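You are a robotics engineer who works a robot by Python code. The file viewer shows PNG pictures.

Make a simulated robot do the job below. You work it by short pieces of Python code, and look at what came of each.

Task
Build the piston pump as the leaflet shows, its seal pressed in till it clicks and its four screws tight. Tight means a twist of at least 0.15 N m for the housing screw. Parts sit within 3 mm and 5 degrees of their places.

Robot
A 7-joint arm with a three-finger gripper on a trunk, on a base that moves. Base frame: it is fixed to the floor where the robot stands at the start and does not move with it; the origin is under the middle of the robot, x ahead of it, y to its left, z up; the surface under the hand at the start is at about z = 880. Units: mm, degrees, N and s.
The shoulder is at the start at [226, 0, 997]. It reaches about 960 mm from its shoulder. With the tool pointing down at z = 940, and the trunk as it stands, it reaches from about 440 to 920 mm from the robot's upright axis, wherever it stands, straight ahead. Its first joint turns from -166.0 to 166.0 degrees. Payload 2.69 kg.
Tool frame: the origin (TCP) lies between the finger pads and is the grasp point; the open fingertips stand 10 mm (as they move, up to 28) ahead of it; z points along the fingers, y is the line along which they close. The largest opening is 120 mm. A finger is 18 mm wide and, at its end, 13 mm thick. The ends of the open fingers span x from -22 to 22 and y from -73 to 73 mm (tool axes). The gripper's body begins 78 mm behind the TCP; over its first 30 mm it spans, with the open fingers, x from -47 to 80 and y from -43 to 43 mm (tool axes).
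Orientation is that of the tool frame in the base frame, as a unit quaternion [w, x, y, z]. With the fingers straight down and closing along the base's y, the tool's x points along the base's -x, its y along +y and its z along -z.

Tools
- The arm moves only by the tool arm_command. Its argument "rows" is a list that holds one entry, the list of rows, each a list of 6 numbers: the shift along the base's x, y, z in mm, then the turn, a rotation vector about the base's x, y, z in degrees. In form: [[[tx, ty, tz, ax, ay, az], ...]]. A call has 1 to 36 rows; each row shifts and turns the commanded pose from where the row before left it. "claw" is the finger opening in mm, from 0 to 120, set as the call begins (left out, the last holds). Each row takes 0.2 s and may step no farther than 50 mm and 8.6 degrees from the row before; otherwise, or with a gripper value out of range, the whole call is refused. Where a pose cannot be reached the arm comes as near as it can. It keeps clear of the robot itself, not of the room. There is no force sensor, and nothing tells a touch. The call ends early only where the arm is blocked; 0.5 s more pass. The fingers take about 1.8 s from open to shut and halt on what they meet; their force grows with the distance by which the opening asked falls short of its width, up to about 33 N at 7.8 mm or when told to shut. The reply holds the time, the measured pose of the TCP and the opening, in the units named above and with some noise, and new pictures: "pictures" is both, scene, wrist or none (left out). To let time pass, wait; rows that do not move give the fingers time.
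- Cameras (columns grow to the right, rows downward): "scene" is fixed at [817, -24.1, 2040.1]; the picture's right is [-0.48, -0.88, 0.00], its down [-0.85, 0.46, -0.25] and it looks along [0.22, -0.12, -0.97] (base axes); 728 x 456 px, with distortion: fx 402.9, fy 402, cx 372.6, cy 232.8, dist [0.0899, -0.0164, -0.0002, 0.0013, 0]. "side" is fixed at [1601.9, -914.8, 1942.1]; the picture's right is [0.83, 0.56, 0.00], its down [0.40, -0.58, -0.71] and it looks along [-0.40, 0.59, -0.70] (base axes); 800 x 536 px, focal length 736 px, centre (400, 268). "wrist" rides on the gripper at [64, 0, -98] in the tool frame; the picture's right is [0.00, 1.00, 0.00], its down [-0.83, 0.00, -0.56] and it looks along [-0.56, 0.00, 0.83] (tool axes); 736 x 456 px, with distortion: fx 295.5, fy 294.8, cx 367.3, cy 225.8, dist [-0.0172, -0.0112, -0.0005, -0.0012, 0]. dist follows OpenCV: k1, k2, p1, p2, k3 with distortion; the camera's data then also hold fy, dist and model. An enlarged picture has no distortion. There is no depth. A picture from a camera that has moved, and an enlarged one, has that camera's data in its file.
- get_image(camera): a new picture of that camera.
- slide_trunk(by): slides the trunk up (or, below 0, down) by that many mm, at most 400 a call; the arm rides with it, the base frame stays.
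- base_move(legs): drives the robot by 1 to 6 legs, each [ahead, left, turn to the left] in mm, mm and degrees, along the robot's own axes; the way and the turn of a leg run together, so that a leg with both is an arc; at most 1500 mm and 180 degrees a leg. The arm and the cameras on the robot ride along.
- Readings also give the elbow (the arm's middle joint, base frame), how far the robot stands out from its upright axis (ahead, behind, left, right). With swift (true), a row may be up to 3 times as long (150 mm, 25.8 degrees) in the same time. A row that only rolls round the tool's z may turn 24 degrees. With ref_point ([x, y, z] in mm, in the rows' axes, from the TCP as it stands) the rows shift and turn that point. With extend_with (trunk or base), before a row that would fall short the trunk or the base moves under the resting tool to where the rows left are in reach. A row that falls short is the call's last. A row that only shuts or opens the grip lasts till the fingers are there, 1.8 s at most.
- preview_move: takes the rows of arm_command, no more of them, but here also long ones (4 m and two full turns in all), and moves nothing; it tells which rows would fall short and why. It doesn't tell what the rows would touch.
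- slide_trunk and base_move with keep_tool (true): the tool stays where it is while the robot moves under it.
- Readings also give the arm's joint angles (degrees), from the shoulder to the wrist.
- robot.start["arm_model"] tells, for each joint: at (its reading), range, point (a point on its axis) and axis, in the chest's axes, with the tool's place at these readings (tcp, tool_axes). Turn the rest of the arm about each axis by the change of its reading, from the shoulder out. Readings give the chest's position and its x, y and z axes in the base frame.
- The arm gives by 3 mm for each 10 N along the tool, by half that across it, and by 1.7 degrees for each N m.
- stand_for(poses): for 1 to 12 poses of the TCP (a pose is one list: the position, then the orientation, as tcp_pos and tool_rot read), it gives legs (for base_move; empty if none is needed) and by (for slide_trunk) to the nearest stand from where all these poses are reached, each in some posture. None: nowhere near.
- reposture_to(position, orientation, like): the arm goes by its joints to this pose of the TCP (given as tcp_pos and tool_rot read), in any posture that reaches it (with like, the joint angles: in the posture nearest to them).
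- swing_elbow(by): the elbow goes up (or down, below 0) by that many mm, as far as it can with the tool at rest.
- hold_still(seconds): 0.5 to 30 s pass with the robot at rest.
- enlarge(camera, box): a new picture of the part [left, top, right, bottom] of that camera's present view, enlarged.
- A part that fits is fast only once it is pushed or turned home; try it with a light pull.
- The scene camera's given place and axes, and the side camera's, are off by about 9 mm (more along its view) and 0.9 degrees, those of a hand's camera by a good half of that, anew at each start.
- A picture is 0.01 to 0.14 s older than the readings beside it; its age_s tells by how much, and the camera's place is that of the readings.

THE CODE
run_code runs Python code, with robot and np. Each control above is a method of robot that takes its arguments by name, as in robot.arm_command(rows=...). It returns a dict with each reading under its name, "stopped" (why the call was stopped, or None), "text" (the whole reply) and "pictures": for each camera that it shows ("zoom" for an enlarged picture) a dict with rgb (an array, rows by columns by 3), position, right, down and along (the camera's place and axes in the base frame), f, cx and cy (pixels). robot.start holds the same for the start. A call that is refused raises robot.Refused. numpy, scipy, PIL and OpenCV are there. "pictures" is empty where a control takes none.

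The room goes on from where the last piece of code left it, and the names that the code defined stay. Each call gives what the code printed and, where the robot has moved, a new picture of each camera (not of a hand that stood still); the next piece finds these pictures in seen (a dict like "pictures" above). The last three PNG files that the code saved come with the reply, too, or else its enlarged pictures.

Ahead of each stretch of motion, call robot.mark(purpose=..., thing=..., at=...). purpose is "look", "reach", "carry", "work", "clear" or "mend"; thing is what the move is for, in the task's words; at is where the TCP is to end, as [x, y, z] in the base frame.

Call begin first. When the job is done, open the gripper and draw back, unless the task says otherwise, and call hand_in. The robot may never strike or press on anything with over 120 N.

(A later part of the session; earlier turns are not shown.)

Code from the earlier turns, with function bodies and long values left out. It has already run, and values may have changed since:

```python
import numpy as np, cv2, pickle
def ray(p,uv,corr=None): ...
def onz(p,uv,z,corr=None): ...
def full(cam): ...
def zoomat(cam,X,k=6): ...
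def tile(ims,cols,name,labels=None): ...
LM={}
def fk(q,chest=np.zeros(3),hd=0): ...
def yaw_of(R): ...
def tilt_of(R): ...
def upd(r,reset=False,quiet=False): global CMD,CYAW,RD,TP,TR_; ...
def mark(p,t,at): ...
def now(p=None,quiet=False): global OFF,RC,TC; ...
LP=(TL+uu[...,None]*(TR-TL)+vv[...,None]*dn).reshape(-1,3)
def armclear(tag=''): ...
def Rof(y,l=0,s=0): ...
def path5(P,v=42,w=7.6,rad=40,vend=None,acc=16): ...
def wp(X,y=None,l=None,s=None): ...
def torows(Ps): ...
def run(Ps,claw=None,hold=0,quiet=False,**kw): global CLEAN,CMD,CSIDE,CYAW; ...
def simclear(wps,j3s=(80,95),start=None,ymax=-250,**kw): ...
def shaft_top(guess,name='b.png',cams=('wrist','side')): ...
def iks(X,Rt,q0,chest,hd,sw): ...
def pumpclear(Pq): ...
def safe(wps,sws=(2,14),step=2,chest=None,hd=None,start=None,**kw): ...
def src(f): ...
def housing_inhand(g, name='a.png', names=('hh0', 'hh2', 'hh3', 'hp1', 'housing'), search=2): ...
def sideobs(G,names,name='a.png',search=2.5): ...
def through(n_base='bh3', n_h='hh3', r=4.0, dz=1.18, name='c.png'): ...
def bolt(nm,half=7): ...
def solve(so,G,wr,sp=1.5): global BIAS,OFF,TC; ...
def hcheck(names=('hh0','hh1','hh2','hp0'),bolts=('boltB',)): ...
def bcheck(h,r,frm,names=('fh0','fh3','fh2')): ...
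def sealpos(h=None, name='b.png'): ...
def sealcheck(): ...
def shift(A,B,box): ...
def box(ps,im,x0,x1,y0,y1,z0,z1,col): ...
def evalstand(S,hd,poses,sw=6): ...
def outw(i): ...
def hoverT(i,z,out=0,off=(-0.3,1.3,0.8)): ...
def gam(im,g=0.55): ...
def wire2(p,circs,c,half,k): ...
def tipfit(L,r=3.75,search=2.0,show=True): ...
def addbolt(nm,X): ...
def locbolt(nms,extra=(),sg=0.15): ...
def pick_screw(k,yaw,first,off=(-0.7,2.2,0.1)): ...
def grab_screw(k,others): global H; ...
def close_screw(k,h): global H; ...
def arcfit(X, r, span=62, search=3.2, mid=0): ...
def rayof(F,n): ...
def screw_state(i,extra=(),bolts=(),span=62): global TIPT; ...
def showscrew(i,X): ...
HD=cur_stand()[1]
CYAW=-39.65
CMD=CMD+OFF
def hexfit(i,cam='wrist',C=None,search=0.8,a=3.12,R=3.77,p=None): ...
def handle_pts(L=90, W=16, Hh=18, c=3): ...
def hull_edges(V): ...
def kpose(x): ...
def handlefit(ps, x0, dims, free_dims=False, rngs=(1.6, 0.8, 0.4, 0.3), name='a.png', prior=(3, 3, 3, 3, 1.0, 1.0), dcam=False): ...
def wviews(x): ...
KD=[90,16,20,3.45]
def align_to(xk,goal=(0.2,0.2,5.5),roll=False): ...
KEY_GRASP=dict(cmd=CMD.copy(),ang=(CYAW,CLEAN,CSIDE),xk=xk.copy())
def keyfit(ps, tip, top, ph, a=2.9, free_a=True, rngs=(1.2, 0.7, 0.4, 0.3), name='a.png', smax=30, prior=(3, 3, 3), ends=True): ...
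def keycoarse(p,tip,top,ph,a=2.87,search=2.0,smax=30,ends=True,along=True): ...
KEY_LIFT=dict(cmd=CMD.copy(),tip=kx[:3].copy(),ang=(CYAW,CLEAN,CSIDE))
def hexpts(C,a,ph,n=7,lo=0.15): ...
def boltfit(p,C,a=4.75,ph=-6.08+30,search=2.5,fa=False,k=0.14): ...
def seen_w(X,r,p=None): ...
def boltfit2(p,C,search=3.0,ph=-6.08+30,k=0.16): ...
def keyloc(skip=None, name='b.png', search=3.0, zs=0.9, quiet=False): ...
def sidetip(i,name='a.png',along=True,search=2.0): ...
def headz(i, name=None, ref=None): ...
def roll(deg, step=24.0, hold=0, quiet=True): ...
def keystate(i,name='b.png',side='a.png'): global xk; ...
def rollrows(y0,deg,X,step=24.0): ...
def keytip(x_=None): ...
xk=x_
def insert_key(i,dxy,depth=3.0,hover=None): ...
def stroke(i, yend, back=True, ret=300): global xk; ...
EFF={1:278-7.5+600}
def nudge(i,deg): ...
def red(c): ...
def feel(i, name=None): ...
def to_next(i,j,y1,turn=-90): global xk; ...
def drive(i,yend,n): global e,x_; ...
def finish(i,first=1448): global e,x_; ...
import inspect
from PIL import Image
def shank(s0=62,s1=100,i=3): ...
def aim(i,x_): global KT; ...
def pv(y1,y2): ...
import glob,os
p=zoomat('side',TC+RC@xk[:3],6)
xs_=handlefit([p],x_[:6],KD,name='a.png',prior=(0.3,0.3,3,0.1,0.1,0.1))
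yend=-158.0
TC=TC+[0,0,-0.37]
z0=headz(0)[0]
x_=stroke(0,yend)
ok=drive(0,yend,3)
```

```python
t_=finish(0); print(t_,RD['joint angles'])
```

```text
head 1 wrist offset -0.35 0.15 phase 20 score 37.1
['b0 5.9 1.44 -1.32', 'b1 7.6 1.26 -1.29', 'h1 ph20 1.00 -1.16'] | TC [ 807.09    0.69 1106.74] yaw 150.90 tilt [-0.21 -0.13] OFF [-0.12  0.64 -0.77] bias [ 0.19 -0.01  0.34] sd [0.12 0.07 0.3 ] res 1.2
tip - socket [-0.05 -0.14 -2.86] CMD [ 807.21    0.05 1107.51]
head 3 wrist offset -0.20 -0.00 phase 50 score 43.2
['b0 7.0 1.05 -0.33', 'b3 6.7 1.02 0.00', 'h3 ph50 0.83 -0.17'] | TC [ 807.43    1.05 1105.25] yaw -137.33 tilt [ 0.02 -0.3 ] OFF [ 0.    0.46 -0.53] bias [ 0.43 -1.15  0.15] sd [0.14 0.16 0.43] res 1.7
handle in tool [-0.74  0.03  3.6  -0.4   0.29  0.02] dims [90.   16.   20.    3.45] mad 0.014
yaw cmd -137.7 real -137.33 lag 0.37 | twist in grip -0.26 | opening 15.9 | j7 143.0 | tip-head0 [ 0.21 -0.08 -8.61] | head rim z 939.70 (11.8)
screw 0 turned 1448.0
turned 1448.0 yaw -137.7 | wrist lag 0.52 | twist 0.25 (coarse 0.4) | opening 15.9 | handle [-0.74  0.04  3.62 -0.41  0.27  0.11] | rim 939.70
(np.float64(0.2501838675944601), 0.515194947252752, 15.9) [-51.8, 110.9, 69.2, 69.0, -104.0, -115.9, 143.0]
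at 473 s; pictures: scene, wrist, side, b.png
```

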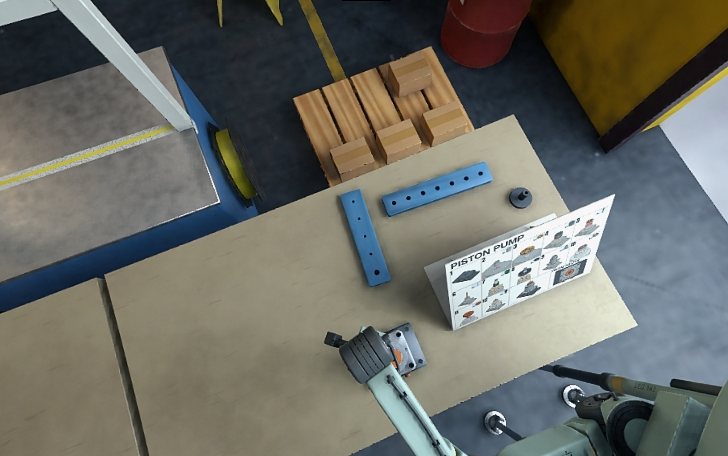

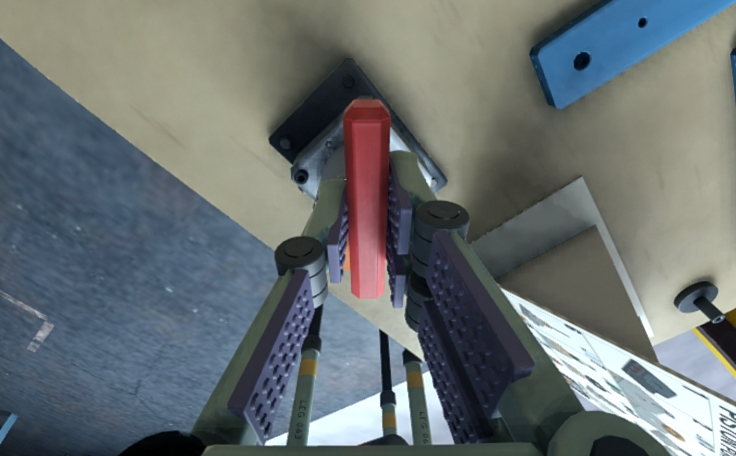

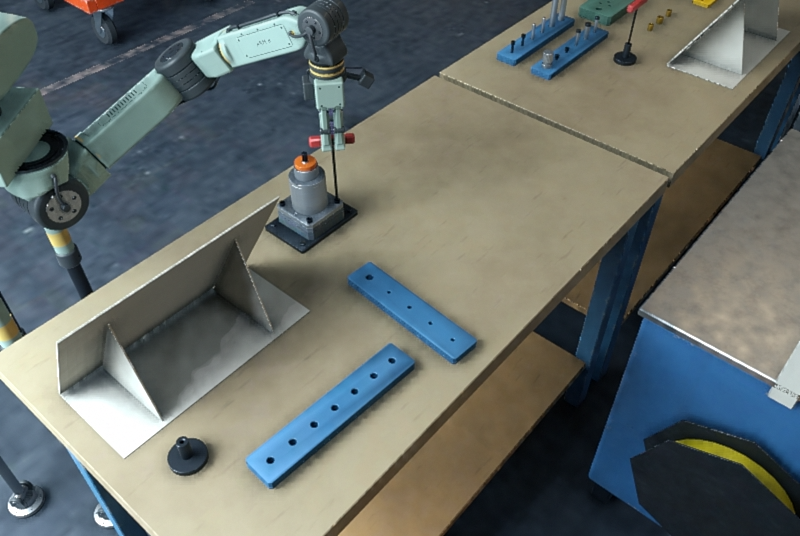

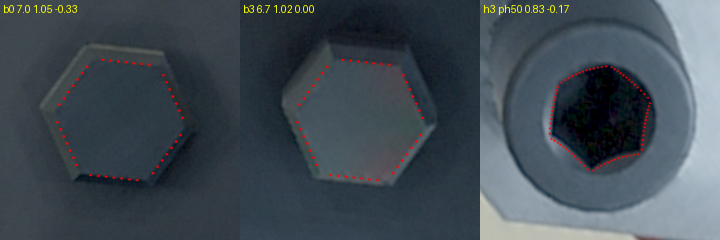

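```python
t_=nudge(0,21); print(t_,RD['joint angles'])
Image.fromarray(zoomat('side',np.array([762,-36,960.]),6)['rgb']).save('a.png')
```

```text
turned 1469.0 yaw -158.7 | wrist lag 0.96 | twist 1.28 (coarse 1.6) | opening 16.8 | handle [-0.57 -0.05  3.59 -1.44  0.11  0.01] | rim 939.70
(np.float64(1.275995948474825), 0.960328254429669, 16.8) [-52.1, 111.4, 70.0, 69.2, -104.7, -115.3, 163.6]
at 473 s; pictures: scene, wrist, side, a.png
```

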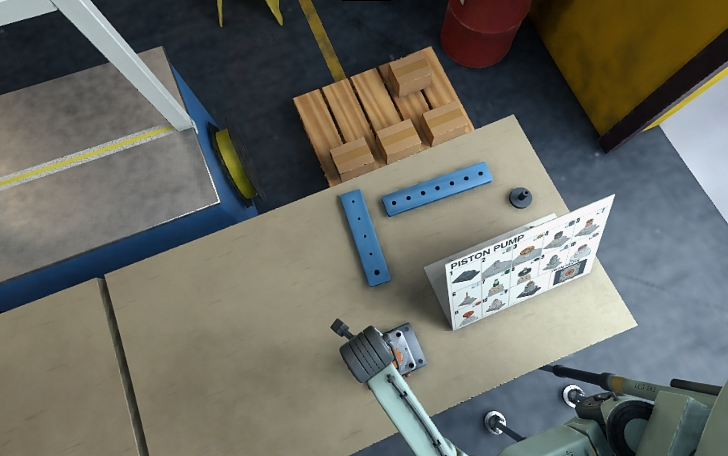

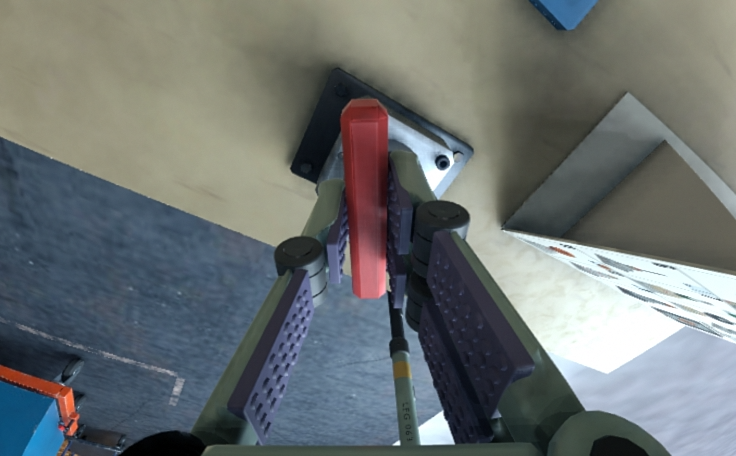

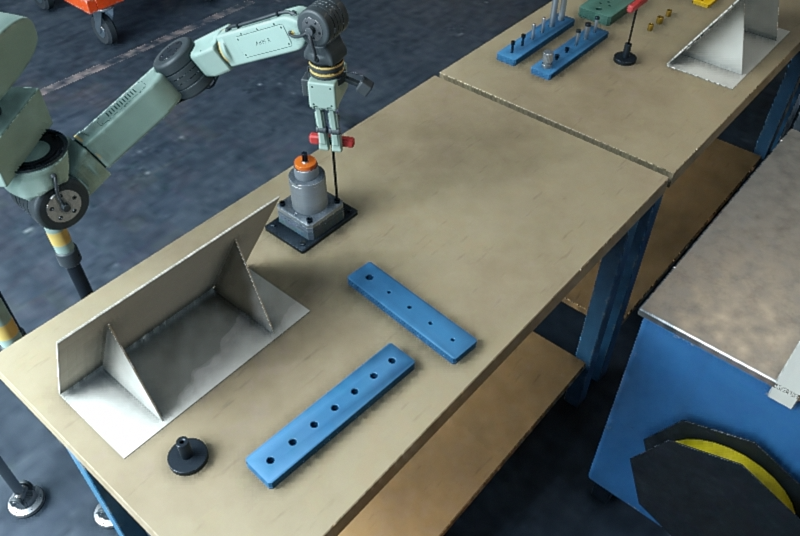

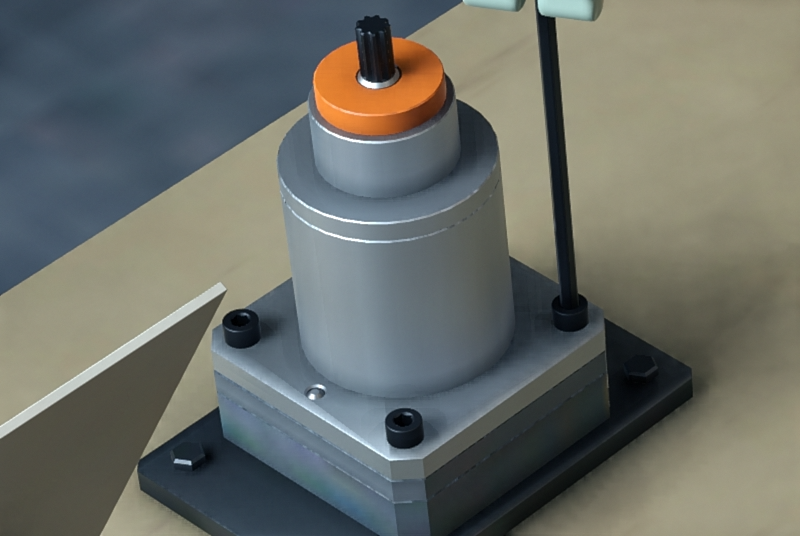

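```python
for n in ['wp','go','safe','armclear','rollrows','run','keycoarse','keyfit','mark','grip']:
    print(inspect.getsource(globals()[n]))
print(KEY_GRASP,KEY_LIFT,CMD,CYAW)
```

```text
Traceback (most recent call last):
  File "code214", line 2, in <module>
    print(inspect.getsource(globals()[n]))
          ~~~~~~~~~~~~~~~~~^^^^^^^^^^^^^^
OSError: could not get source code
at 473 s; pictures: none, as the robot has not moved
```

```python
import re
libs=sorted(glob.glob('lib*.py'),key=lambda s:os.path.getmtime(s)); print(libs)
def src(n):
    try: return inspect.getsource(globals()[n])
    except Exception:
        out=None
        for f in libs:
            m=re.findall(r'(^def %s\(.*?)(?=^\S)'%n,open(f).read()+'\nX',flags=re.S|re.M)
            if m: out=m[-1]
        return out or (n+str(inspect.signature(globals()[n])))
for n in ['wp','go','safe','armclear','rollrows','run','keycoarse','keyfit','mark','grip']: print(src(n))
print(KEY_GRASP,KEY_LIFT,CMD,CYAW)
```

```text
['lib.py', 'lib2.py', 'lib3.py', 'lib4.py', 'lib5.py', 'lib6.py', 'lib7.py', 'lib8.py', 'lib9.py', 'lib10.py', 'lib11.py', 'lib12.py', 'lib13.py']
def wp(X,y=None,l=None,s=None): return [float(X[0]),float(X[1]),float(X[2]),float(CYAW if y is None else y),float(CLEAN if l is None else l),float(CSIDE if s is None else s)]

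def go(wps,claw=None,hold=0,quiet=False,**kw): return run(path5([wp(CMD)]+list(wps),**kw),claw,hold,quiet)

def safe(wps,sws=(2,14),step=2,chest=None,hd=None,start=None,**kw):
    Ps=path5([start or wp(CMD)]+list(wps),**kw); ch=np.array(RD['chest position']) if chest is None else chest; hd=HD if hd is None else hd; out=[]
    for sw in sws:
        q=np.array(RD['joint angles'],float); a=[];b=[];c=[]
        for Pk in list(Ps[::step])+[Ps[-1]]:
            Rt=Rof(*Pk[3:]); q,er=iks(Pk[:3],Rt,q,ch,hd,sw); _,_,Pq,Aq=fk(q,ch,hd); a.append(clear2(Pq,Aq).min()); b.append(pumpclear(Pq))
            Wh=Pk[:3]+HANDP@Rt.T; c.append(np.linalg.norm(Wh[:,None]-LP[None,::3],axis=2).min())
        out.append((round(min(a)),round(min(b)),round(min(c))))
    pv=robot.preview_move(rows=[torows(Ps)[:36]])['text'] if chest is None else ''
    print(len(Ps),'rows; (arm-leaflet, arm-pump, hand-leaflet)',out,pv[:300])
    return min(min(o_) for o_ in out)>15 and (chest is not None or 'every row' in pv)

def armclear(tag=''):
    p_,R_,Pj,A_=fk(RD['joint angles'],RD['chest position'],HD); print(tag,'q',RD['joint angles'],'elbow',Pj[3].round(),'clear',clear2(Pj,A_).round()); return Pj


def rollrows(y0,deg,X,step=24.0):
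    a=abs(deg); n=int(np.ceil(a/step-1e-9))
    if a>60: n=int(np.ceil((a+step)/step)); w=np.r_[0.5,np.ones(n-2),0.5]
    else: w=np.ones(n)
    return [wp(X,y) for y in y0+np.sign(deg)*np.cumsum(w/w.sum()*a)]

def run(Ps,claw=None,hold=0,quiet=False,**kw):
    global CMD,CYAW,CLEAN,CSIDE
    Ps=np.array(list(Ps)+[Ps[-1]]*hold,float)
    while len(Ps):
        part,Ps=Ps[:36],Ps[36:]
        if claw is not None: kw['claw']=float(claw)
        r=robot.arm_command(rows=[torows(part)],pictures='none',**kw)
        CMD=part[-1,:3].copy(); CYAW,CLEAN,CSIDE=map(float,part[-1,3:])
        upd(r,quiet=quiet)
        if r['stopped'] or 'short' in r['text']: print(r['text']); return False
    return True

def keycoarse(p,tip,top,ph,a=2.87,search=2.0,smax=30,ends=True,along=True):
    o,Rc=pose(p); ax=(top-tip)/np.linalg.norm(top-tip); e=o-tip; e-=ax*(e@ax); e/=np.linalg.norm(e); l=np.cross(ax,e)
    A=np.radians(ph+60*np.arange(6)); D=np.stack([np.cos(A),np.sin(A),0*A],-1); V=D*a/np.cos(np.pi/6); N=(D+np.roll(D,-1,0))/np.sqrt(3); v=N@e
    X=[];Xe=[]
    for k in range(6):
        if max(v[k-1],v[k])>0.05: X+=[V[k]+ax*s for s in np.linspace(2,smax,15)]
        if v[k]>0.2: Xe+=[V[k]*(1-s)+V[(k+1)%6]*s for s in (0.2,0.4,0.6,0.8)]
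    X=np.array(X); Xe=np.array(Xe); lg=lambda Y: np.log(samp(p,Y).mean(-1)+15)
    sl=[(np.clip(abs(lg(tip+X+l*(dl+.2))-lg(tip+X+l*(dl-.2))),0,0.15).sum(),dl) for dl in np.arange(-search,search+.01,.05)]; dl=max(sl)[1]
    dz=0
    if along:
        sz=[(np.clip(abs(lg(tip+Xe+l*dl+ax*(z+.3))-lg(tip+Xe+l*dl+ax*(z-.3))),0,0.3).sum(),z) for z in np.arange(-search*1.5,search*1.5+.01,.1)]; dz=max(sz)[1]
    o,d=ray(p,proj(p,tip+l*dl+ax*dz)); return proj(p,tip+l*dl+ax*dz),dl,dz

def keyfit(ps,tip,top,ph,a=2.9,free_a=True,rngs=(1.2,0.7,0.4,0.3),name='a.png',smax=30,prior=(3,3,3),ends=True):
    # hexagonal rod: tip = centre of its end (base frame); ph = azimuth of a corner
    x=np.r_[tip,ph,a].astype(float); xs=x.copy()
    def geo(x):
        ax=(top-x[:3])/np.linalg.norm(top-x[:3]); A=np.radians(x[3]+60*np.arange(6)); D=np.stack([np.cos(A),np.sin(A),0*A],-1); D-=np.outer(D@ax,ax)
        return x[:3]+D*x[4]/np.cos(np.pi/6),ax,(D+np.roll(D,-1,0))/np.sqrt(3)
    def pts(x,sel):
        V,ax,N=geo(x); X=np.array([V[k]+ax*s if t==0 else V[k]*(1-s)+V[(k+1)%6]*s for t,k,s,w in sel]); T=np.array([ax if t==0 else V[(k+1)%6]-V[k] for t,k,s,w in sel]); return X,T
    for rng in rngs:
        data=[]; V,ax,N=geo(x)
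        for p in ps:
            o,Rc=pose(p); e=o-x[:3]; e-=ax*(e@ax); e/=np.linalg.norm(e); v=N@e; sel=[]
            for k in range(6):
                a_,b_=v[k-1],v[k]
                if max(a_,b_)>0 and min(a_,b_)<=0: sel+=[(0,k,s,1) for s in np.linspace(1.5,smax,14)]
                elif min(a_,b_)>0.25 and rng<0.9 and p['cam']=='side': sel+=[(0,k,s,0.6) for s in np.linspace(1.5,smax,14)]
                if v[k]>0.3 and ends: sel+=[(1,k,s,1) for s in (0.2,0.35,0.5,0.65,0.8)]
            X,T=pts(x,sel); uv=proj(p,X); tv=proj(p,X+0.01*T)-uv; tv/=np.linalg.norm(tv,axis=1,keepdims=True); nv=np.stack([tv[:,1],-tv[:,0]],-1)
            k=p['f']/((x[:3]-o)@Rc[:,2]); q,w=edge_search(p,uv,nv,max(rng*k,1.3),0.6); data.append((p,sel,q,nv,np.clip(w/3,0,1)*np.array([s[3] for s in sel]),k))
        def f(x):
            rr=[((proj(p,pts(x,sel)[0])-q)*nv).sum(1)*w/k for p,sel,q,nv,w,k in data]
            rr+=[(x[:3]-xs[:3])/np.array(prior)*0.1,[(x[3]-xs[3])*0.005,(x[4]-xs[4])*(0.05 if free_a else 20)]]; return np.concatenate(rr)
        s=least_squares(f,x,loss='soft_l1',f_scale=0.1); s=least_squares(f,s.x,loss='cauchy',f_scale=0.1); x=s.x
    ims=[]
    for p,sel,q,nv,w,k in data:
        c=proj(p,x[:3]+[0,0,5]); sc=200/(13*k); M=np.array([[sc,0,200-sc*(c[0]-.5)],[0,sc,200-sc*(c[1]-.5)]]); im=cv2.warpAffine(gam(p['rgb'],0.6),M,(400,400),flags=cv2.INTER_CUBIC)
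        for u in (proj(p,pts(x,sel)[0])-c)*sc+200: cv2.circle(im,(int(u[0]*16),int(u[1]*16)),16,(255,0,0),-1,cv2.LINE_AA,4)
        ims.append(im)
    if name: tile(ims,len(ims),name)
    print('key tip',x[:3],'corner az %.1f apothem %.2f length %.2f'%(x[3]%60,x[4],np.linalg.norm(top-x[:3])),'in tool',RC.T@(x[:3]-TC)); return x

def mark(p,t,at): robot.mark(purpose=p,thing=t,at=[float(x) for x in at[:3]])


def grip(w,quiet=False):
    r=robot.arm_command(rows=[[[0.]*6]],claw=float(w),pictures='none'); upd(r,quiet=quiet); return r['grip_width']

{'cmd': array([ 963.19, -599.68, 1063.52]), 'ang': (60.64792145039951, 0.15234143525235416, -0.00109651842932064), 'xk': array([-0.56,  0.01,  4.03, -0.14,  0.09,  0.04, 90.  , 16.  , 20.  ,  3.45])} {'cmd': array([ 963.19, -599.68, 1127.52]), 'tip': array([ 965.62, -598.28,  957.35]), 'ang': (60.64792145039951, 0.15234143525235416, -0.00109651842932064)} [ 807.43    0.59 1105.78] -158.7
at 473 s; pictures: none, as the robot has not moved
```

```python
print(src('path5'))
LM['h0'][2]=940.1
y0=CYAW+4; Y1=KEY_LIFT['ang'][0]
pts_=np.array([[807.4,0.6],[835,5],[900,-130],[980,-190],[985,-420],KEY_LIFT['cmd'][:2]])
pts_=np.array([[807.4,0.6],[850,-5],[985,-170],[990,-420],KEY_LIFT['cmd'][:2]])
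L=np.r_[0,np.cumsum(np.linalg.norm(np.diff(pts_,axis=0),axis=1))]; ys=y0+(Y1-y0)*np.clip(L/L[-1],0,1)
W=[wp([CMD[0],CMD[1],1124],y0)]+[wp([a[0],a[1],1128],y_) for a,y_ in zip(pts_[1:],ys[1:])]
W[-1]=wp(np.r_[KEY_LIFT['cmd'][:2],1122],Y1,0,0)
st=wp(CMD+[0,0,3],y0)
print(safe(W,sws=(0,10,20),start=st,step=1))
Ps=path5([st]+W); print(np.round(Ps,1))
# key shank against the leaflet and its braces
tips=np.array([Pk[:3]+np.array([0,0,-s]) for Pk in Ps for s in np.linspace(0,169,8)])
print('key-leaflet',np.linalg.norm(tips[:,None]-LP[None],axis=2).min(), LP.min(0),LP.max(0))
```

```text
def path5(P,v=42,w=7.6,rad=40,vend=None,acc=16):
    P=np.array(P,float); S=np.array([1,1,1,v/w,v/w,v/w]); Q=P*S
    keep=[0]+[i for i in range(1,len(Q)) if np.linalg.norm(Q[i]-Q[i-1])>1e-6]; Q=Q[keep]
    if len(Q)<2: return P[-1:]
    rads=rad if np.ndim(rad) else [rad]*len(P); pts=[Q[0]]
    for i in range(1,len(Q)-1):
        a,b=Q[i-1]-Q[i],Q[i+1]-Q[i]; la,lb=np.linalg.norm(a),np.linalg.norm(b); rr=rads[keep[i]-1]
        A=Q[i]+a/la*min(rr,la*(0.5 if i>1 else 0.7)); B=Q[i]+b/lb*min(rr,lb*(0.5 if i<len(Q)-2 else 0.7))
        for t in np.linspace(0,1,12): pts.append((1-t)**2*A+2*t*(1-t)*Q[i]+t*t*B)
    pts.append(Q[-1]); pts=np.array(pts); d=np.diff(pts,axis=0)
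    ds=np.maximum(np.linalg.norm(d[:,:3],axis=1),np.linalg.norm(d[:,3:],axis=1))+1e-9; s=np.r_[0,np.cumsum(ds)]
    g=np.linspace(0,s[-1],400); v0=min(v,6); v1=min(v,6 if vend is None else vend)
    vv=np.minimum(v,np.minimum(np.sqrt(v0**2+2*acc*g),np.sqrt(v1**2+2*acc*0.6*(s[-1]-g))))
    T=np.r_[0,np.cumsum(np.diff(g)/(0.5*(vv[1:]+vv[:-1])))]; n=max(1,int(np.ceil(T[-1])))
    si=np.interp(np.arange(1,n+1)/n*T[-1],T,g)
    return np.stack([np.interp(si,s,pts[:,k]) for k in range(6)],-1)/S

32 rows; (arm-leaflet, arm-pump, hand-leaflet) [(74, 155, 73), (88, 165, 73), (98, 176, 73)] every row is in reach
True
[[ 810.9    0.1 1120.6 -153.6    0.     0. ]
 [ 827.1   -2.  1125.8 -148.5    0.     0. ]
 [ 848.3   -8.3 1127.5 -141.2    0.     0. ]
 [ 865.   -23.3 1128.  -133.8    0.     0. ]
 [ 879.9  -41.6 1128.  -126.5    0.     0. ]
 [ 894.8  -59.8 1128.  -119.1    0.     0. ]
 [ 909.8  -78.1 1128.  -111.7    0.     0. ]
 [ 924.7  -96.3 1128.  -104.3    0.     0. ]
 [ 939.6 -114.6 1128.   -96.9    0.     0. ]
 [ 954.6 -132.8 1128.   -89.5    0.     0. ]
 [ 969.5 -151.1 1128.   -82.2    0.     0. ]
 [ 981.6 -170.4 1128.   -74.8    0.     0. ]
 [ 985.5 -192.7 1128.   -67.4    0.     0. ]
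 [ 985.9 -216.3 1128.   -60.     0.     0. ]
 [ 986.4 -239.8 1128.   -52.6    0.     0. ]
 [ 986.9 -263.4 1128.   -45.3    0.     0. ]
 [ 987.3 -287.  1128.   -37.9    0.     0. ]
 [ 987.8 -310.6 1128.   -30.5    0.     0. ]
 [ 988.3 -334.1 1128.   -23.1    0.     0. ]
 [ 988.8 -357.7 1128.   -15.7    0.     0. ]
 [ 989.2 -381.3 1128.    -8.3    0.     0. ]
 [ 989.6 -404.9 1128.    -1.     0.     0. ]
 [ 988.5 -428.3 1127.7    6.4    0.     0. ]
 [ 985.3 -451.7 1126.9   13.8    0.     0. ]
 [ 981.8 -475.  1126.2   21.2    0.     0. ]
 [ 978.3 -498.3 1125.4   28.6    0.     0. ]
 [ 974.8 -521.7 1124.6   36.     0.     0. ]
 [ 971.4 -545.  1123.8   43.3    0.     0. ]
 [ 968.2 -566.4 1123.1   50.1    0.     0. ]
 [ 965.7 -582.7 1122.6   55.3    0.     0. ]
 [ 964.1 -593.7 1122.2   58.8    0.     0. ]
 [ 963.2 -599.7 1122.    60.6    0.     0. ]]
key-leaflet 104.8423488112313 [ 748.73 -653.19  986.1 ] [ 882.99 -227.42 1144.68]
at 473 s; pictures: scene, wrist, side
```

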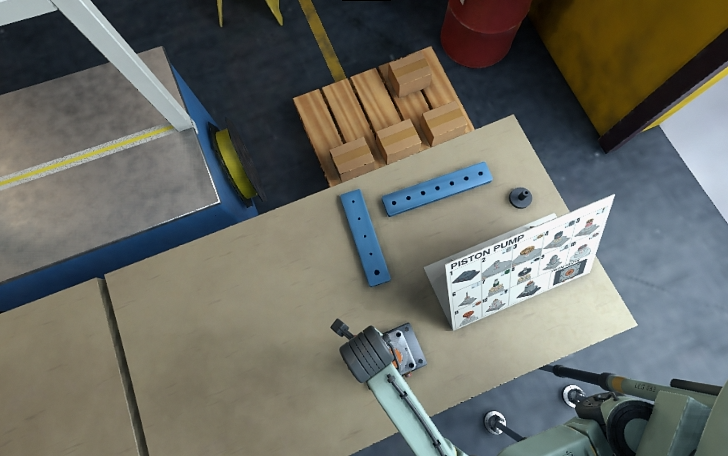

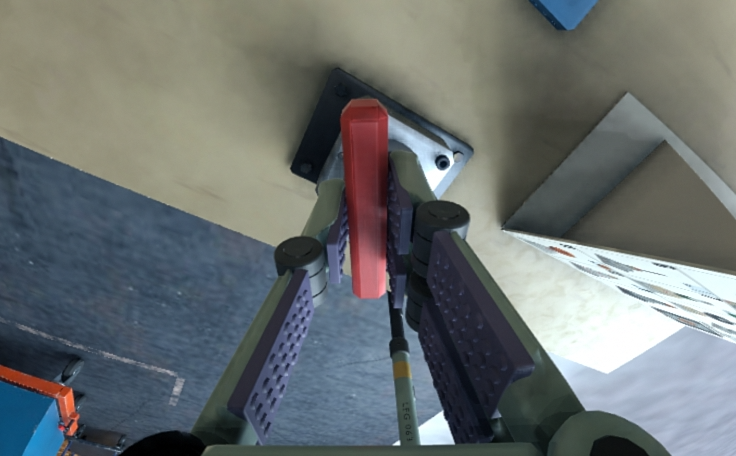

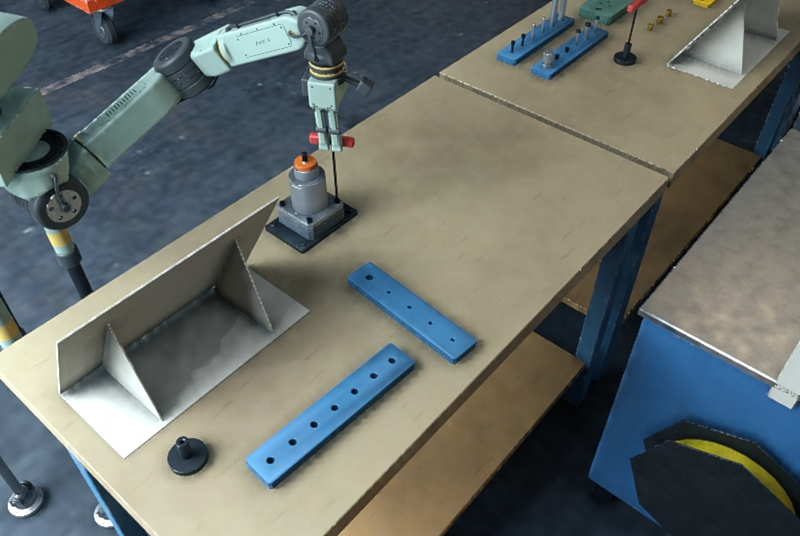

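```python
p=full('side')
for uv in [(309,311),(123,457),(272,331),(160,418)]: print(uv,np.round(onz(p,np.array(uv,float),881),1))
st=wp(np.r_[CMD[:2],1120],y0)
W=[wp([a[0],a[1],1128],y_) for a,y_ in zip(pts_[1:],ys[1:])]
W[-1]=wp(np.r_[KEY_LIFT['cmd'][:2],1114],Y1,0,0)
W[-2]=wp(np.r_[pts_[-2],1128],ys[-2])
Ps=np.array([wp(CMD,y0),wp(CMD+[0,0,3],y0),wp(CMD+[0,0,9],y0),st]+list(path5([st]+W)))
print(len(Ps)); print(np.round(Ps[[0,1,2,3,4,5,-4,-3,-2,-1]],1))
print(safe(W,sws=(-5,0,10,20),start=st,step=1), robot.preview_move(rows=[torows(Ps)[:36]])['text'])
```

```text
(309, 311) [ 922.4 -240.7  881. ]
(123, 457) [ 875.8 -656.7  881. ]
(272, 331) [ 897.2 -318.9  881. ]
(160, 418) [ 869.  -571.1  881. ]
35
[[ 807.4    0.6 1105.8 -154.7    0.     0. ]
 [ 807.4    0.6 1108.8 -154.7    0.     0. ]
 [ 807.4    0.6 1114.8 -154.7    0.     0. ]
 [ 807.4    0.6 1120.  -154.7    0.     0. ]
 [ 815.4   -0.5 1121.5 -152.2    0.     0. ]
 [ 832.5   -2.8 1124.7 -146.8    0.     0. ]
 [ 968.4 -564.9 1116.7   49.6    0.     0. ]
 [ 965.8 -581.9 1115.4   55.     0.     0. ]
 [ 964.1 -593.5 1114.5   58.7    0.     0. ]
 [ 963.2 -599.7 1114.    60.6    0.     0. ]]
31 rows; (arm-leaflet, arm-pump, hand-leaflet) [(66, 155, 73), (66, 155, 73), (83, 165, 73), (98, 176, 73)] every row is in reach
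True every row is in reach
at 473 s; pictures: scene, wrist, side
```

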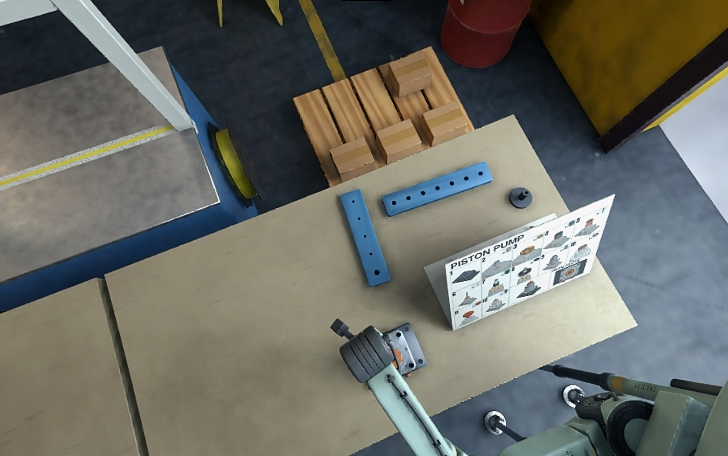

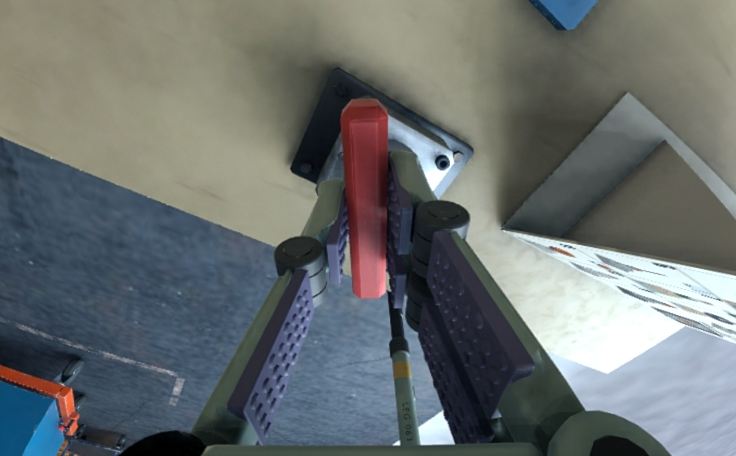

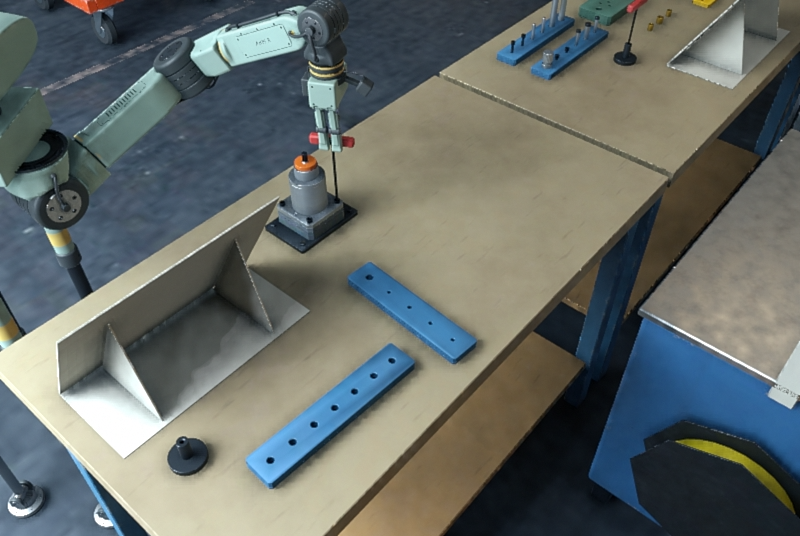

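```python
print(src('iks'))
q=np.array(RD['joint angles'],float); ch=np.array(RD['chest position'])
for sw in (-20,-10,0,10,20):
    qq,er=iks(CMD,Rof(CYAW,0,0),q,ch,HD,sw); print(sw,np.round(qq,1),np.round(fk(qq,ch,HD)[2][3]))
armclear()
print(safe(W,sws=(-30,-20,-10),start=st,step=1))
```

```text
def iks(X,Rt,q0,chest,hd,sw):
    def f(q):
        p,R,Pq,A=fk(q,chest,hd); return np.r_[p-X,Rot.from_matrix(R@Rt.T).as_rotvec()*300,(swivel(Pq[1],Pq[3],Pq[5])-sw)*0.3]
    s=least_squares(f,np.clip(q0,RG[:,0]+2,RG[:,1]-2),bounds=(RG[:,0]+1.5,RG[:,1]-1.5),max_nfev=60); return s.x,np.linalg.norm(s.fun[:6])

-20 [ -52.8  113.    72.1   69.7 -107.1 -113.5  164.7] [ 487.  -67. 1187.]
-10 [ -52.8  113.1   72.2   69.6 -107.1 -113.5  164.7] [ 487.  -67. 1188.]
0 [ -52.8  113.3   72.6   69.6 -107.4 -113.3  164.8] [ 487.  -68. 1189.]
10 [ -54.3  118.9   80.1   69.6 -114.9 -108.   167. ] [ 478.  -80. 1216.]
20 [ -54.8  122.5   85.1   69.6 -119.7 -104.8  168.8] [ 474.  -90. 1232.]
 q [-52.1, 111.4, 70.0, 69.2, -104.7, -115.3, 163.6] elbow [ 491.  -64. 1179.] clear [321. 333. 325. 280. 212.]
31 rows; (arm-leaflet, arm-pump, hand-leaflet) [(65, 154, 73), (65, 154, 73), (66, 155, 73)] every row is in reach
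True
at 473 s; pictures: scene, wrist, side
```

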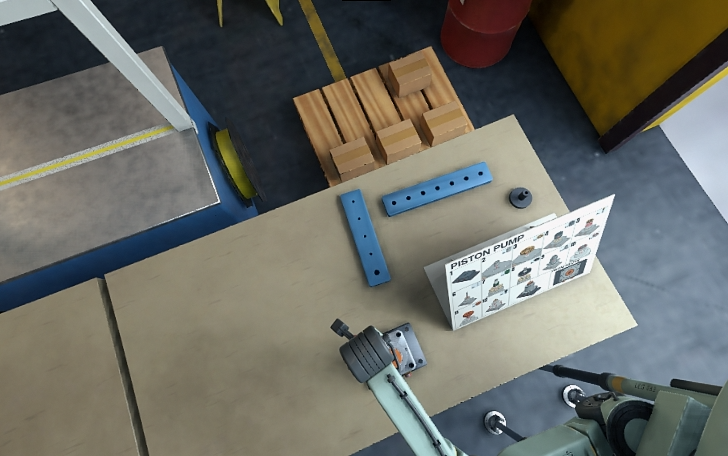

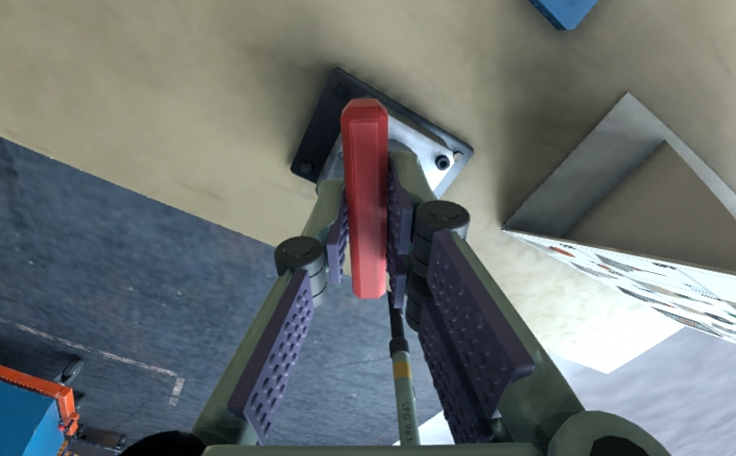

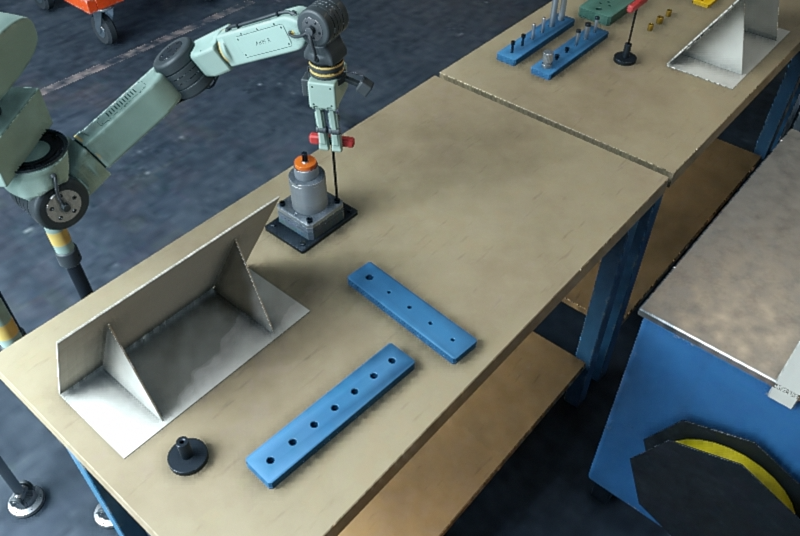

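```python
mark('carry','hex key back to its stand',KEY_GRASP['cmd'])
ok=run(Ps,quiet=True); now(); armclear(); print(ok,TP,CMD)
ks=LM['keystand']
tile([zoomat('side',ks+[0,0,10],6)['rgb'],zoomat('scene',ks+[0,0,10],6)['rgb']],2,'a.png')
```

```text
q [18.5, 120.6, 87.2, 57.1, -115.0, -108.3, -111.2] elbow [ 723. -361. 1222.] clear [138. 105.  91. 101.  99.]
True [ 962.  -599.  1113.9] [ 963.19 -599.68 1114.  ]
at 481 s; pictures: scene, wrist, side, a.png
```

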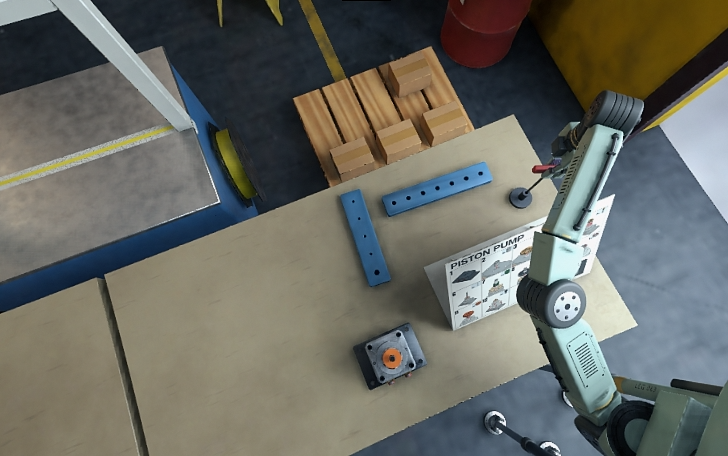

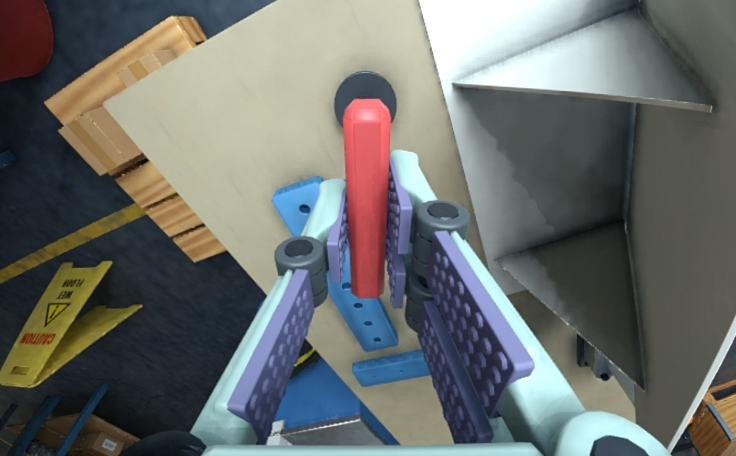

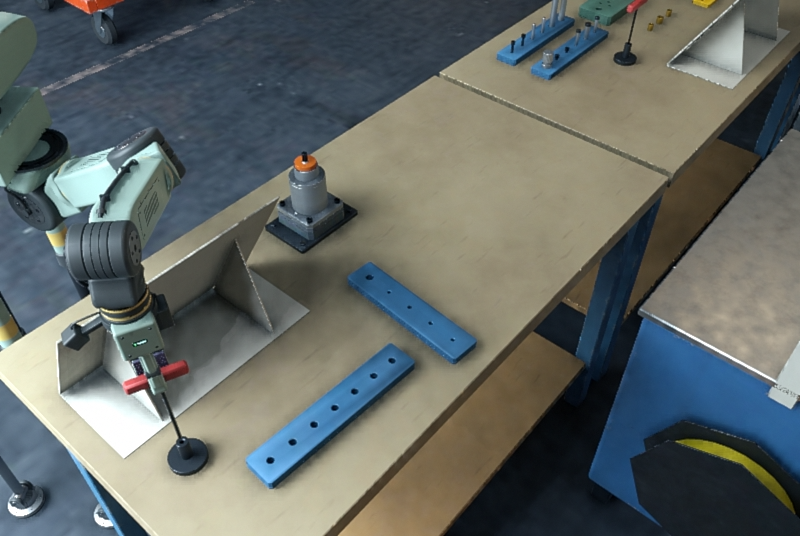

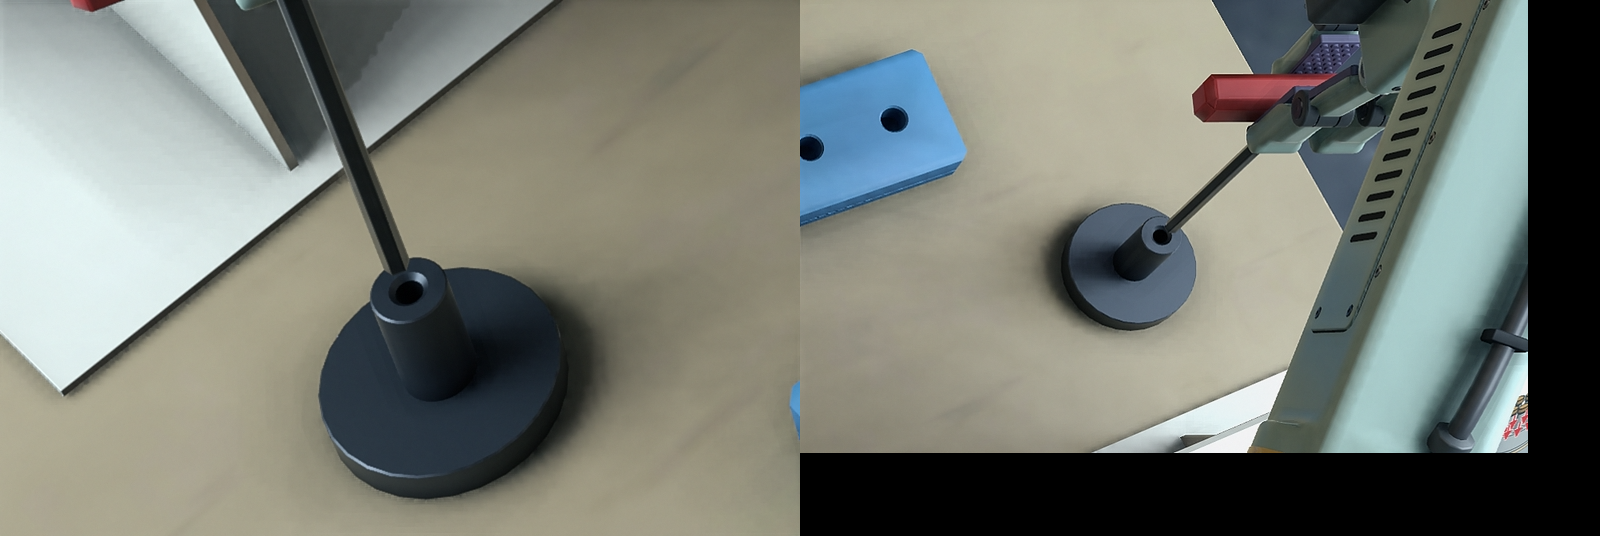

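```python
now(quiet=True); print(TC,TP,yaw_of(RC),tilt_of(RC))
x_=handlefit(wviews(xk)[:2],xk[:6],KD,name=None); xk=x_.copy()
ps=[zoomat('side',ks+[0,0,10],6),zoomat('scene',ks+[0,0,10],6)]
TCk=TP+[1.6,0.3,-0.8]
tip0=np.array([965.0,-598.0,944.0]); top=tip0+[0,0,165]
uvs=[keycoarse(p,tip0,top,yaw_of(RC),search=3.0,smax=40) for p in ps]; print([u[1:] for u in uvs])
xx=keyfit(ps,tip0,top,yaw_of(RC),name='a.png',smax=40,rngs=(2.0,1.2,0.7,0.4,0.3))
ims=[wire2(p,[(ks,5.0),(ks,9.0)],ks+[0,0,4],45,6) for p in ps]; tile(ims,2,'b.png')
```

```text
[ 962.92 -599.07 1113.32] [ 962.  -599.  1113.9] 60.855988909709524 [-0.08  0.2 ]
handle in tool [-0.6   0.01  3.8  -0.32 -0.12  0.01] dims [90.   16.   20.    3.45] mad 0.016
[(np.float64(0.09999999999998899), np.float64(-0.40000000000001457)), (np.float64(-0.20000000000000995), np.float64(-2.000000000000009))]
key tip [ 964.36 -596.93  942.05] corner az 36.8 apothem 2.61 length 166.95 in tool [ -2.15  -0.71 171.27]
at 481 s; pictures: a.png, b.png
```

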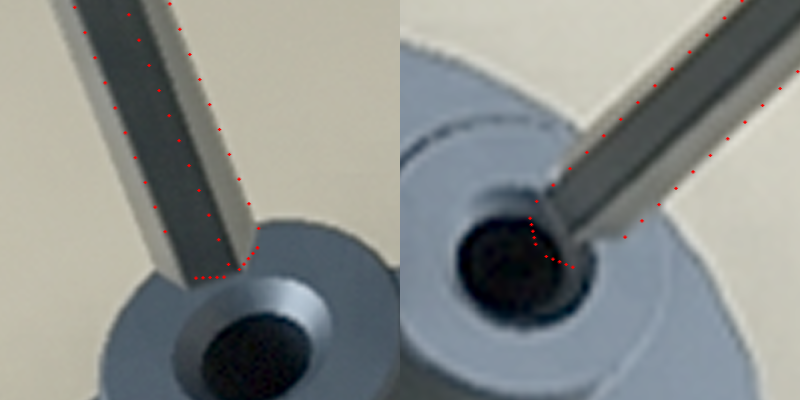

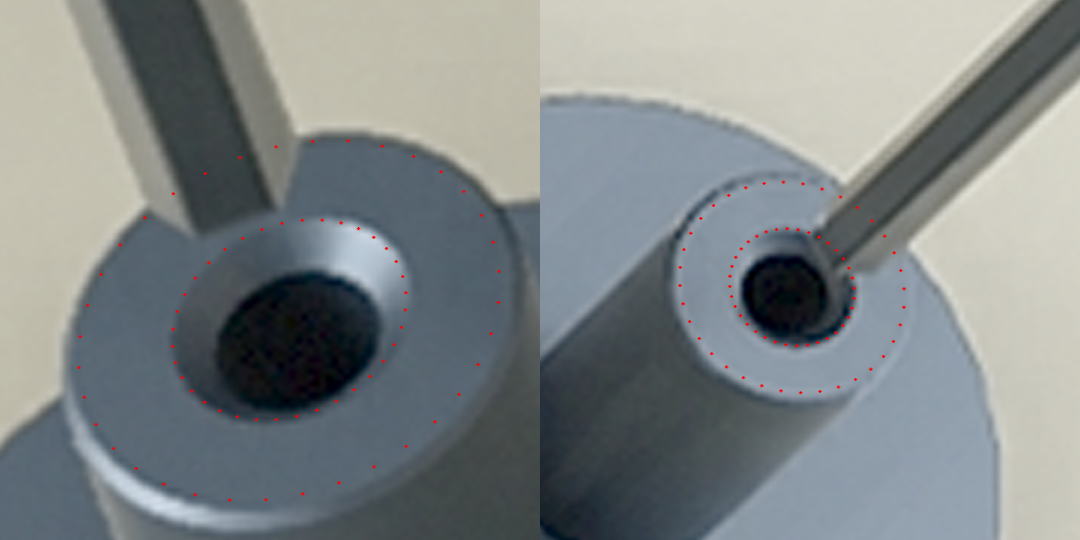

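```python
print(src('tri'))
rays=[ray(p,u[0]) for p,u in zip(ps,uvs)]
A=sum(np.eye(3)-np.outer(d,d) for o,d in rays); b=sum((np.eye(3)-np.outer(d,d))@o for o,d in rays); t1=np.linalg.solve(A,b); print(t1)
xx=keyfit(ps,tip0+[0,0,-0.4],top,yaw_of(RC)+0.3,name='a.png',smax=40,rngs=(0.5,0.4,0.3),free_a=False)
print('tip - hole',xx[:3]-ks)
```

```text
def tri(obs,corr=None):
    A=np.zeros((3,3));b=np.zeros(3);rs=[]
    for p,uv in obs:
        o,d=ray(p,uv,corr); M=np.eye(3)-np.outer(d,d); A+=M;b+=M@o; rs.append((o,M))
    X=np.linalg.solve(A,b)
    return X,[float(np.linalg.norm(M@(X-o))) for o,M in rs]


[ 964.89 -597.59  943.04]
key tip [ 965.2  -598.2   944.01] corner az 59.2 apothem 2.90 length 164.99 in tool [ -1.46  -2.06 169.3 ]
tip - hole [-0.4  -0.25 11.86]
at 481 s; pictures: a.png
```

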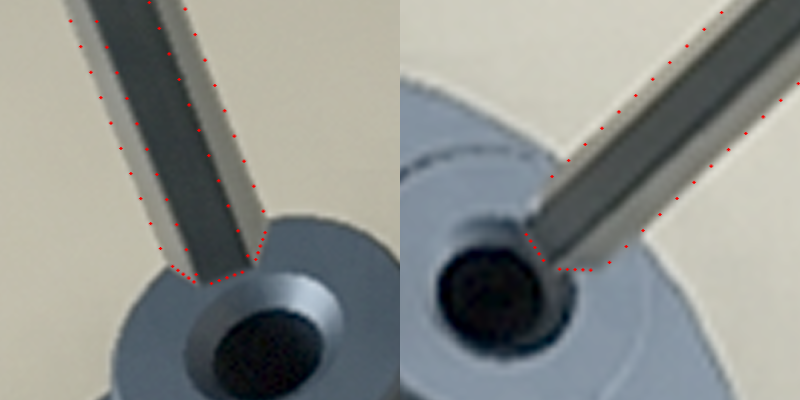

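```python
A=CMD+[0.4,0.25,0]
dz=np.cumsum([3,4,4,3,4,6,8,8,6,3,1.8]); print(dz[-1])
ok=run(np.array([wp(A-[0,0,d]) for d in dz]),quiet=True); now(quiet=True); armclear(); print(ok,TP,CMD,RD['grip_width'])
x_=handlefit(wviews(xk)[:2],xk[:6],KD,name=None)
tile([zoomat('side',ks+[0,0,50],4)['rgb']],1,'a.png')
```

```text
50.8
 q [15.2, 116.5, 86.8, 65.2, -113.2, -103.6, -114.5] elbow [ 732. -340. 1200.] clear [122.  87.  59.  68.  75.]
True [ 962.2 -597.5 1062.2] [ 963.59 -599.43 1063.2 ] 16.0
handle in tool [-0.6  -0.02  3.74 -0.27 -0.05 -0.02] dims [90.   16.   20.    3.45] mad 0.016
at 483 s; pictures: scene, wrist, side, a.png
```

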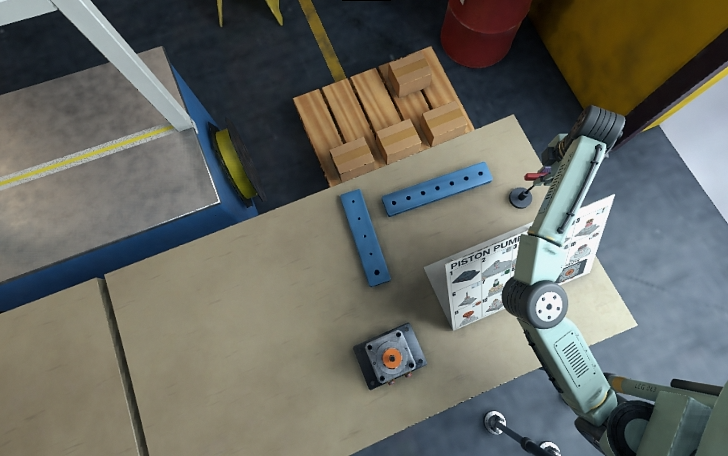

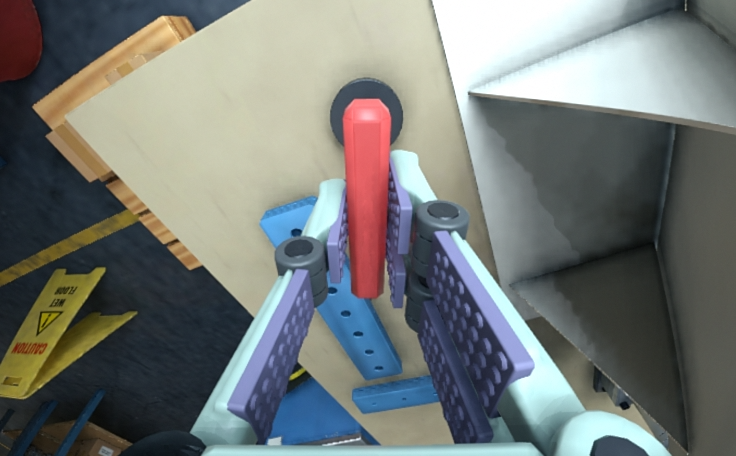

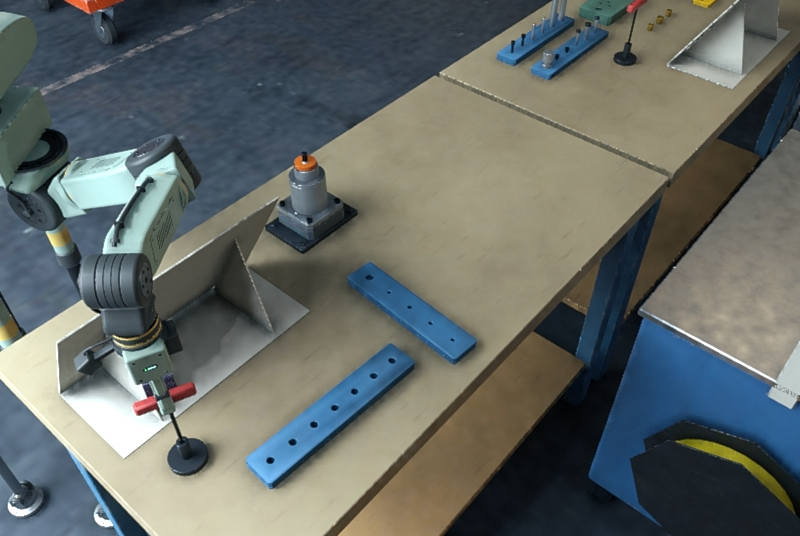

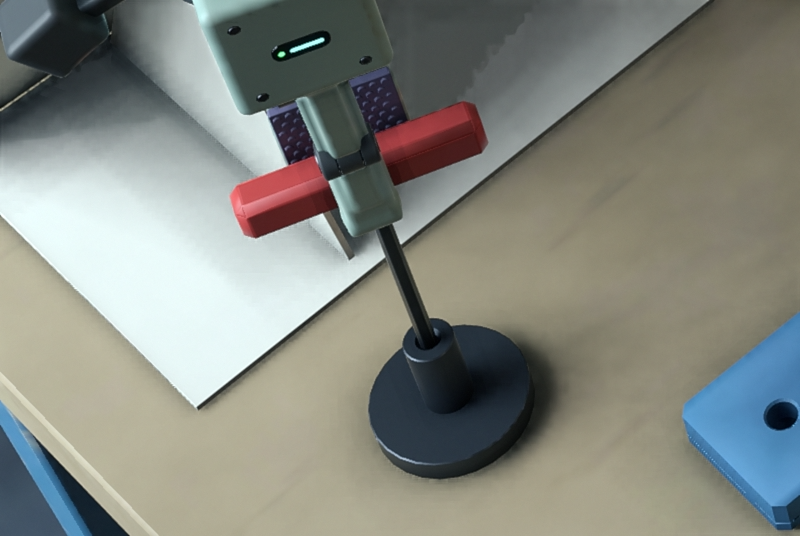

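```python
for z in (1160,1190,1220):
    print(z,safe([wp([CMD[0],CMD[1],1120]),wp([CMD[0],CMD[1]+0,z])],sws=(0,10),step=1))
```

```text
5 rows; (arm-leaflet, arm-pump, hand-leaflet) [(39, 266, 65), (62, 275, 65)] every row is in reach
1160 True
6 rows; (arm-leaflet, arm-pump, hand-leaflet) [(39, 266, 65), (62, 274, 65)] would fall short: row 5, 6 (row 5: joint 2, 6 at its end (1 is at the shoulder); short by 10.0 mm and 0.0 degrees; no clear posture reaches the last pose from here; it does with the base 141.0 mm ahead and -141.0 to the left; it does with the tool turned by [-7.0, -13.0, 0.0] degrees about the base 
1190 False
7 rows; (arm-leaflet, arm-pump, hand-leaflet) [(39, 266, 65), (61, 274, 65)] would fall short: row 5, 6, 7 (row 5: joint 2, 6 at its end (1 is at the shoulder); short by 24.0 mm and 0.0 degrees; no clear posture reaches the last pose from here; it does with the tool turned by [-7.0, -13.0, 0.0] degrees about the base axes; with extend_with the robot looks for a place from wh
1220 False
at 483 s; pictures: scene, wrist, side
```

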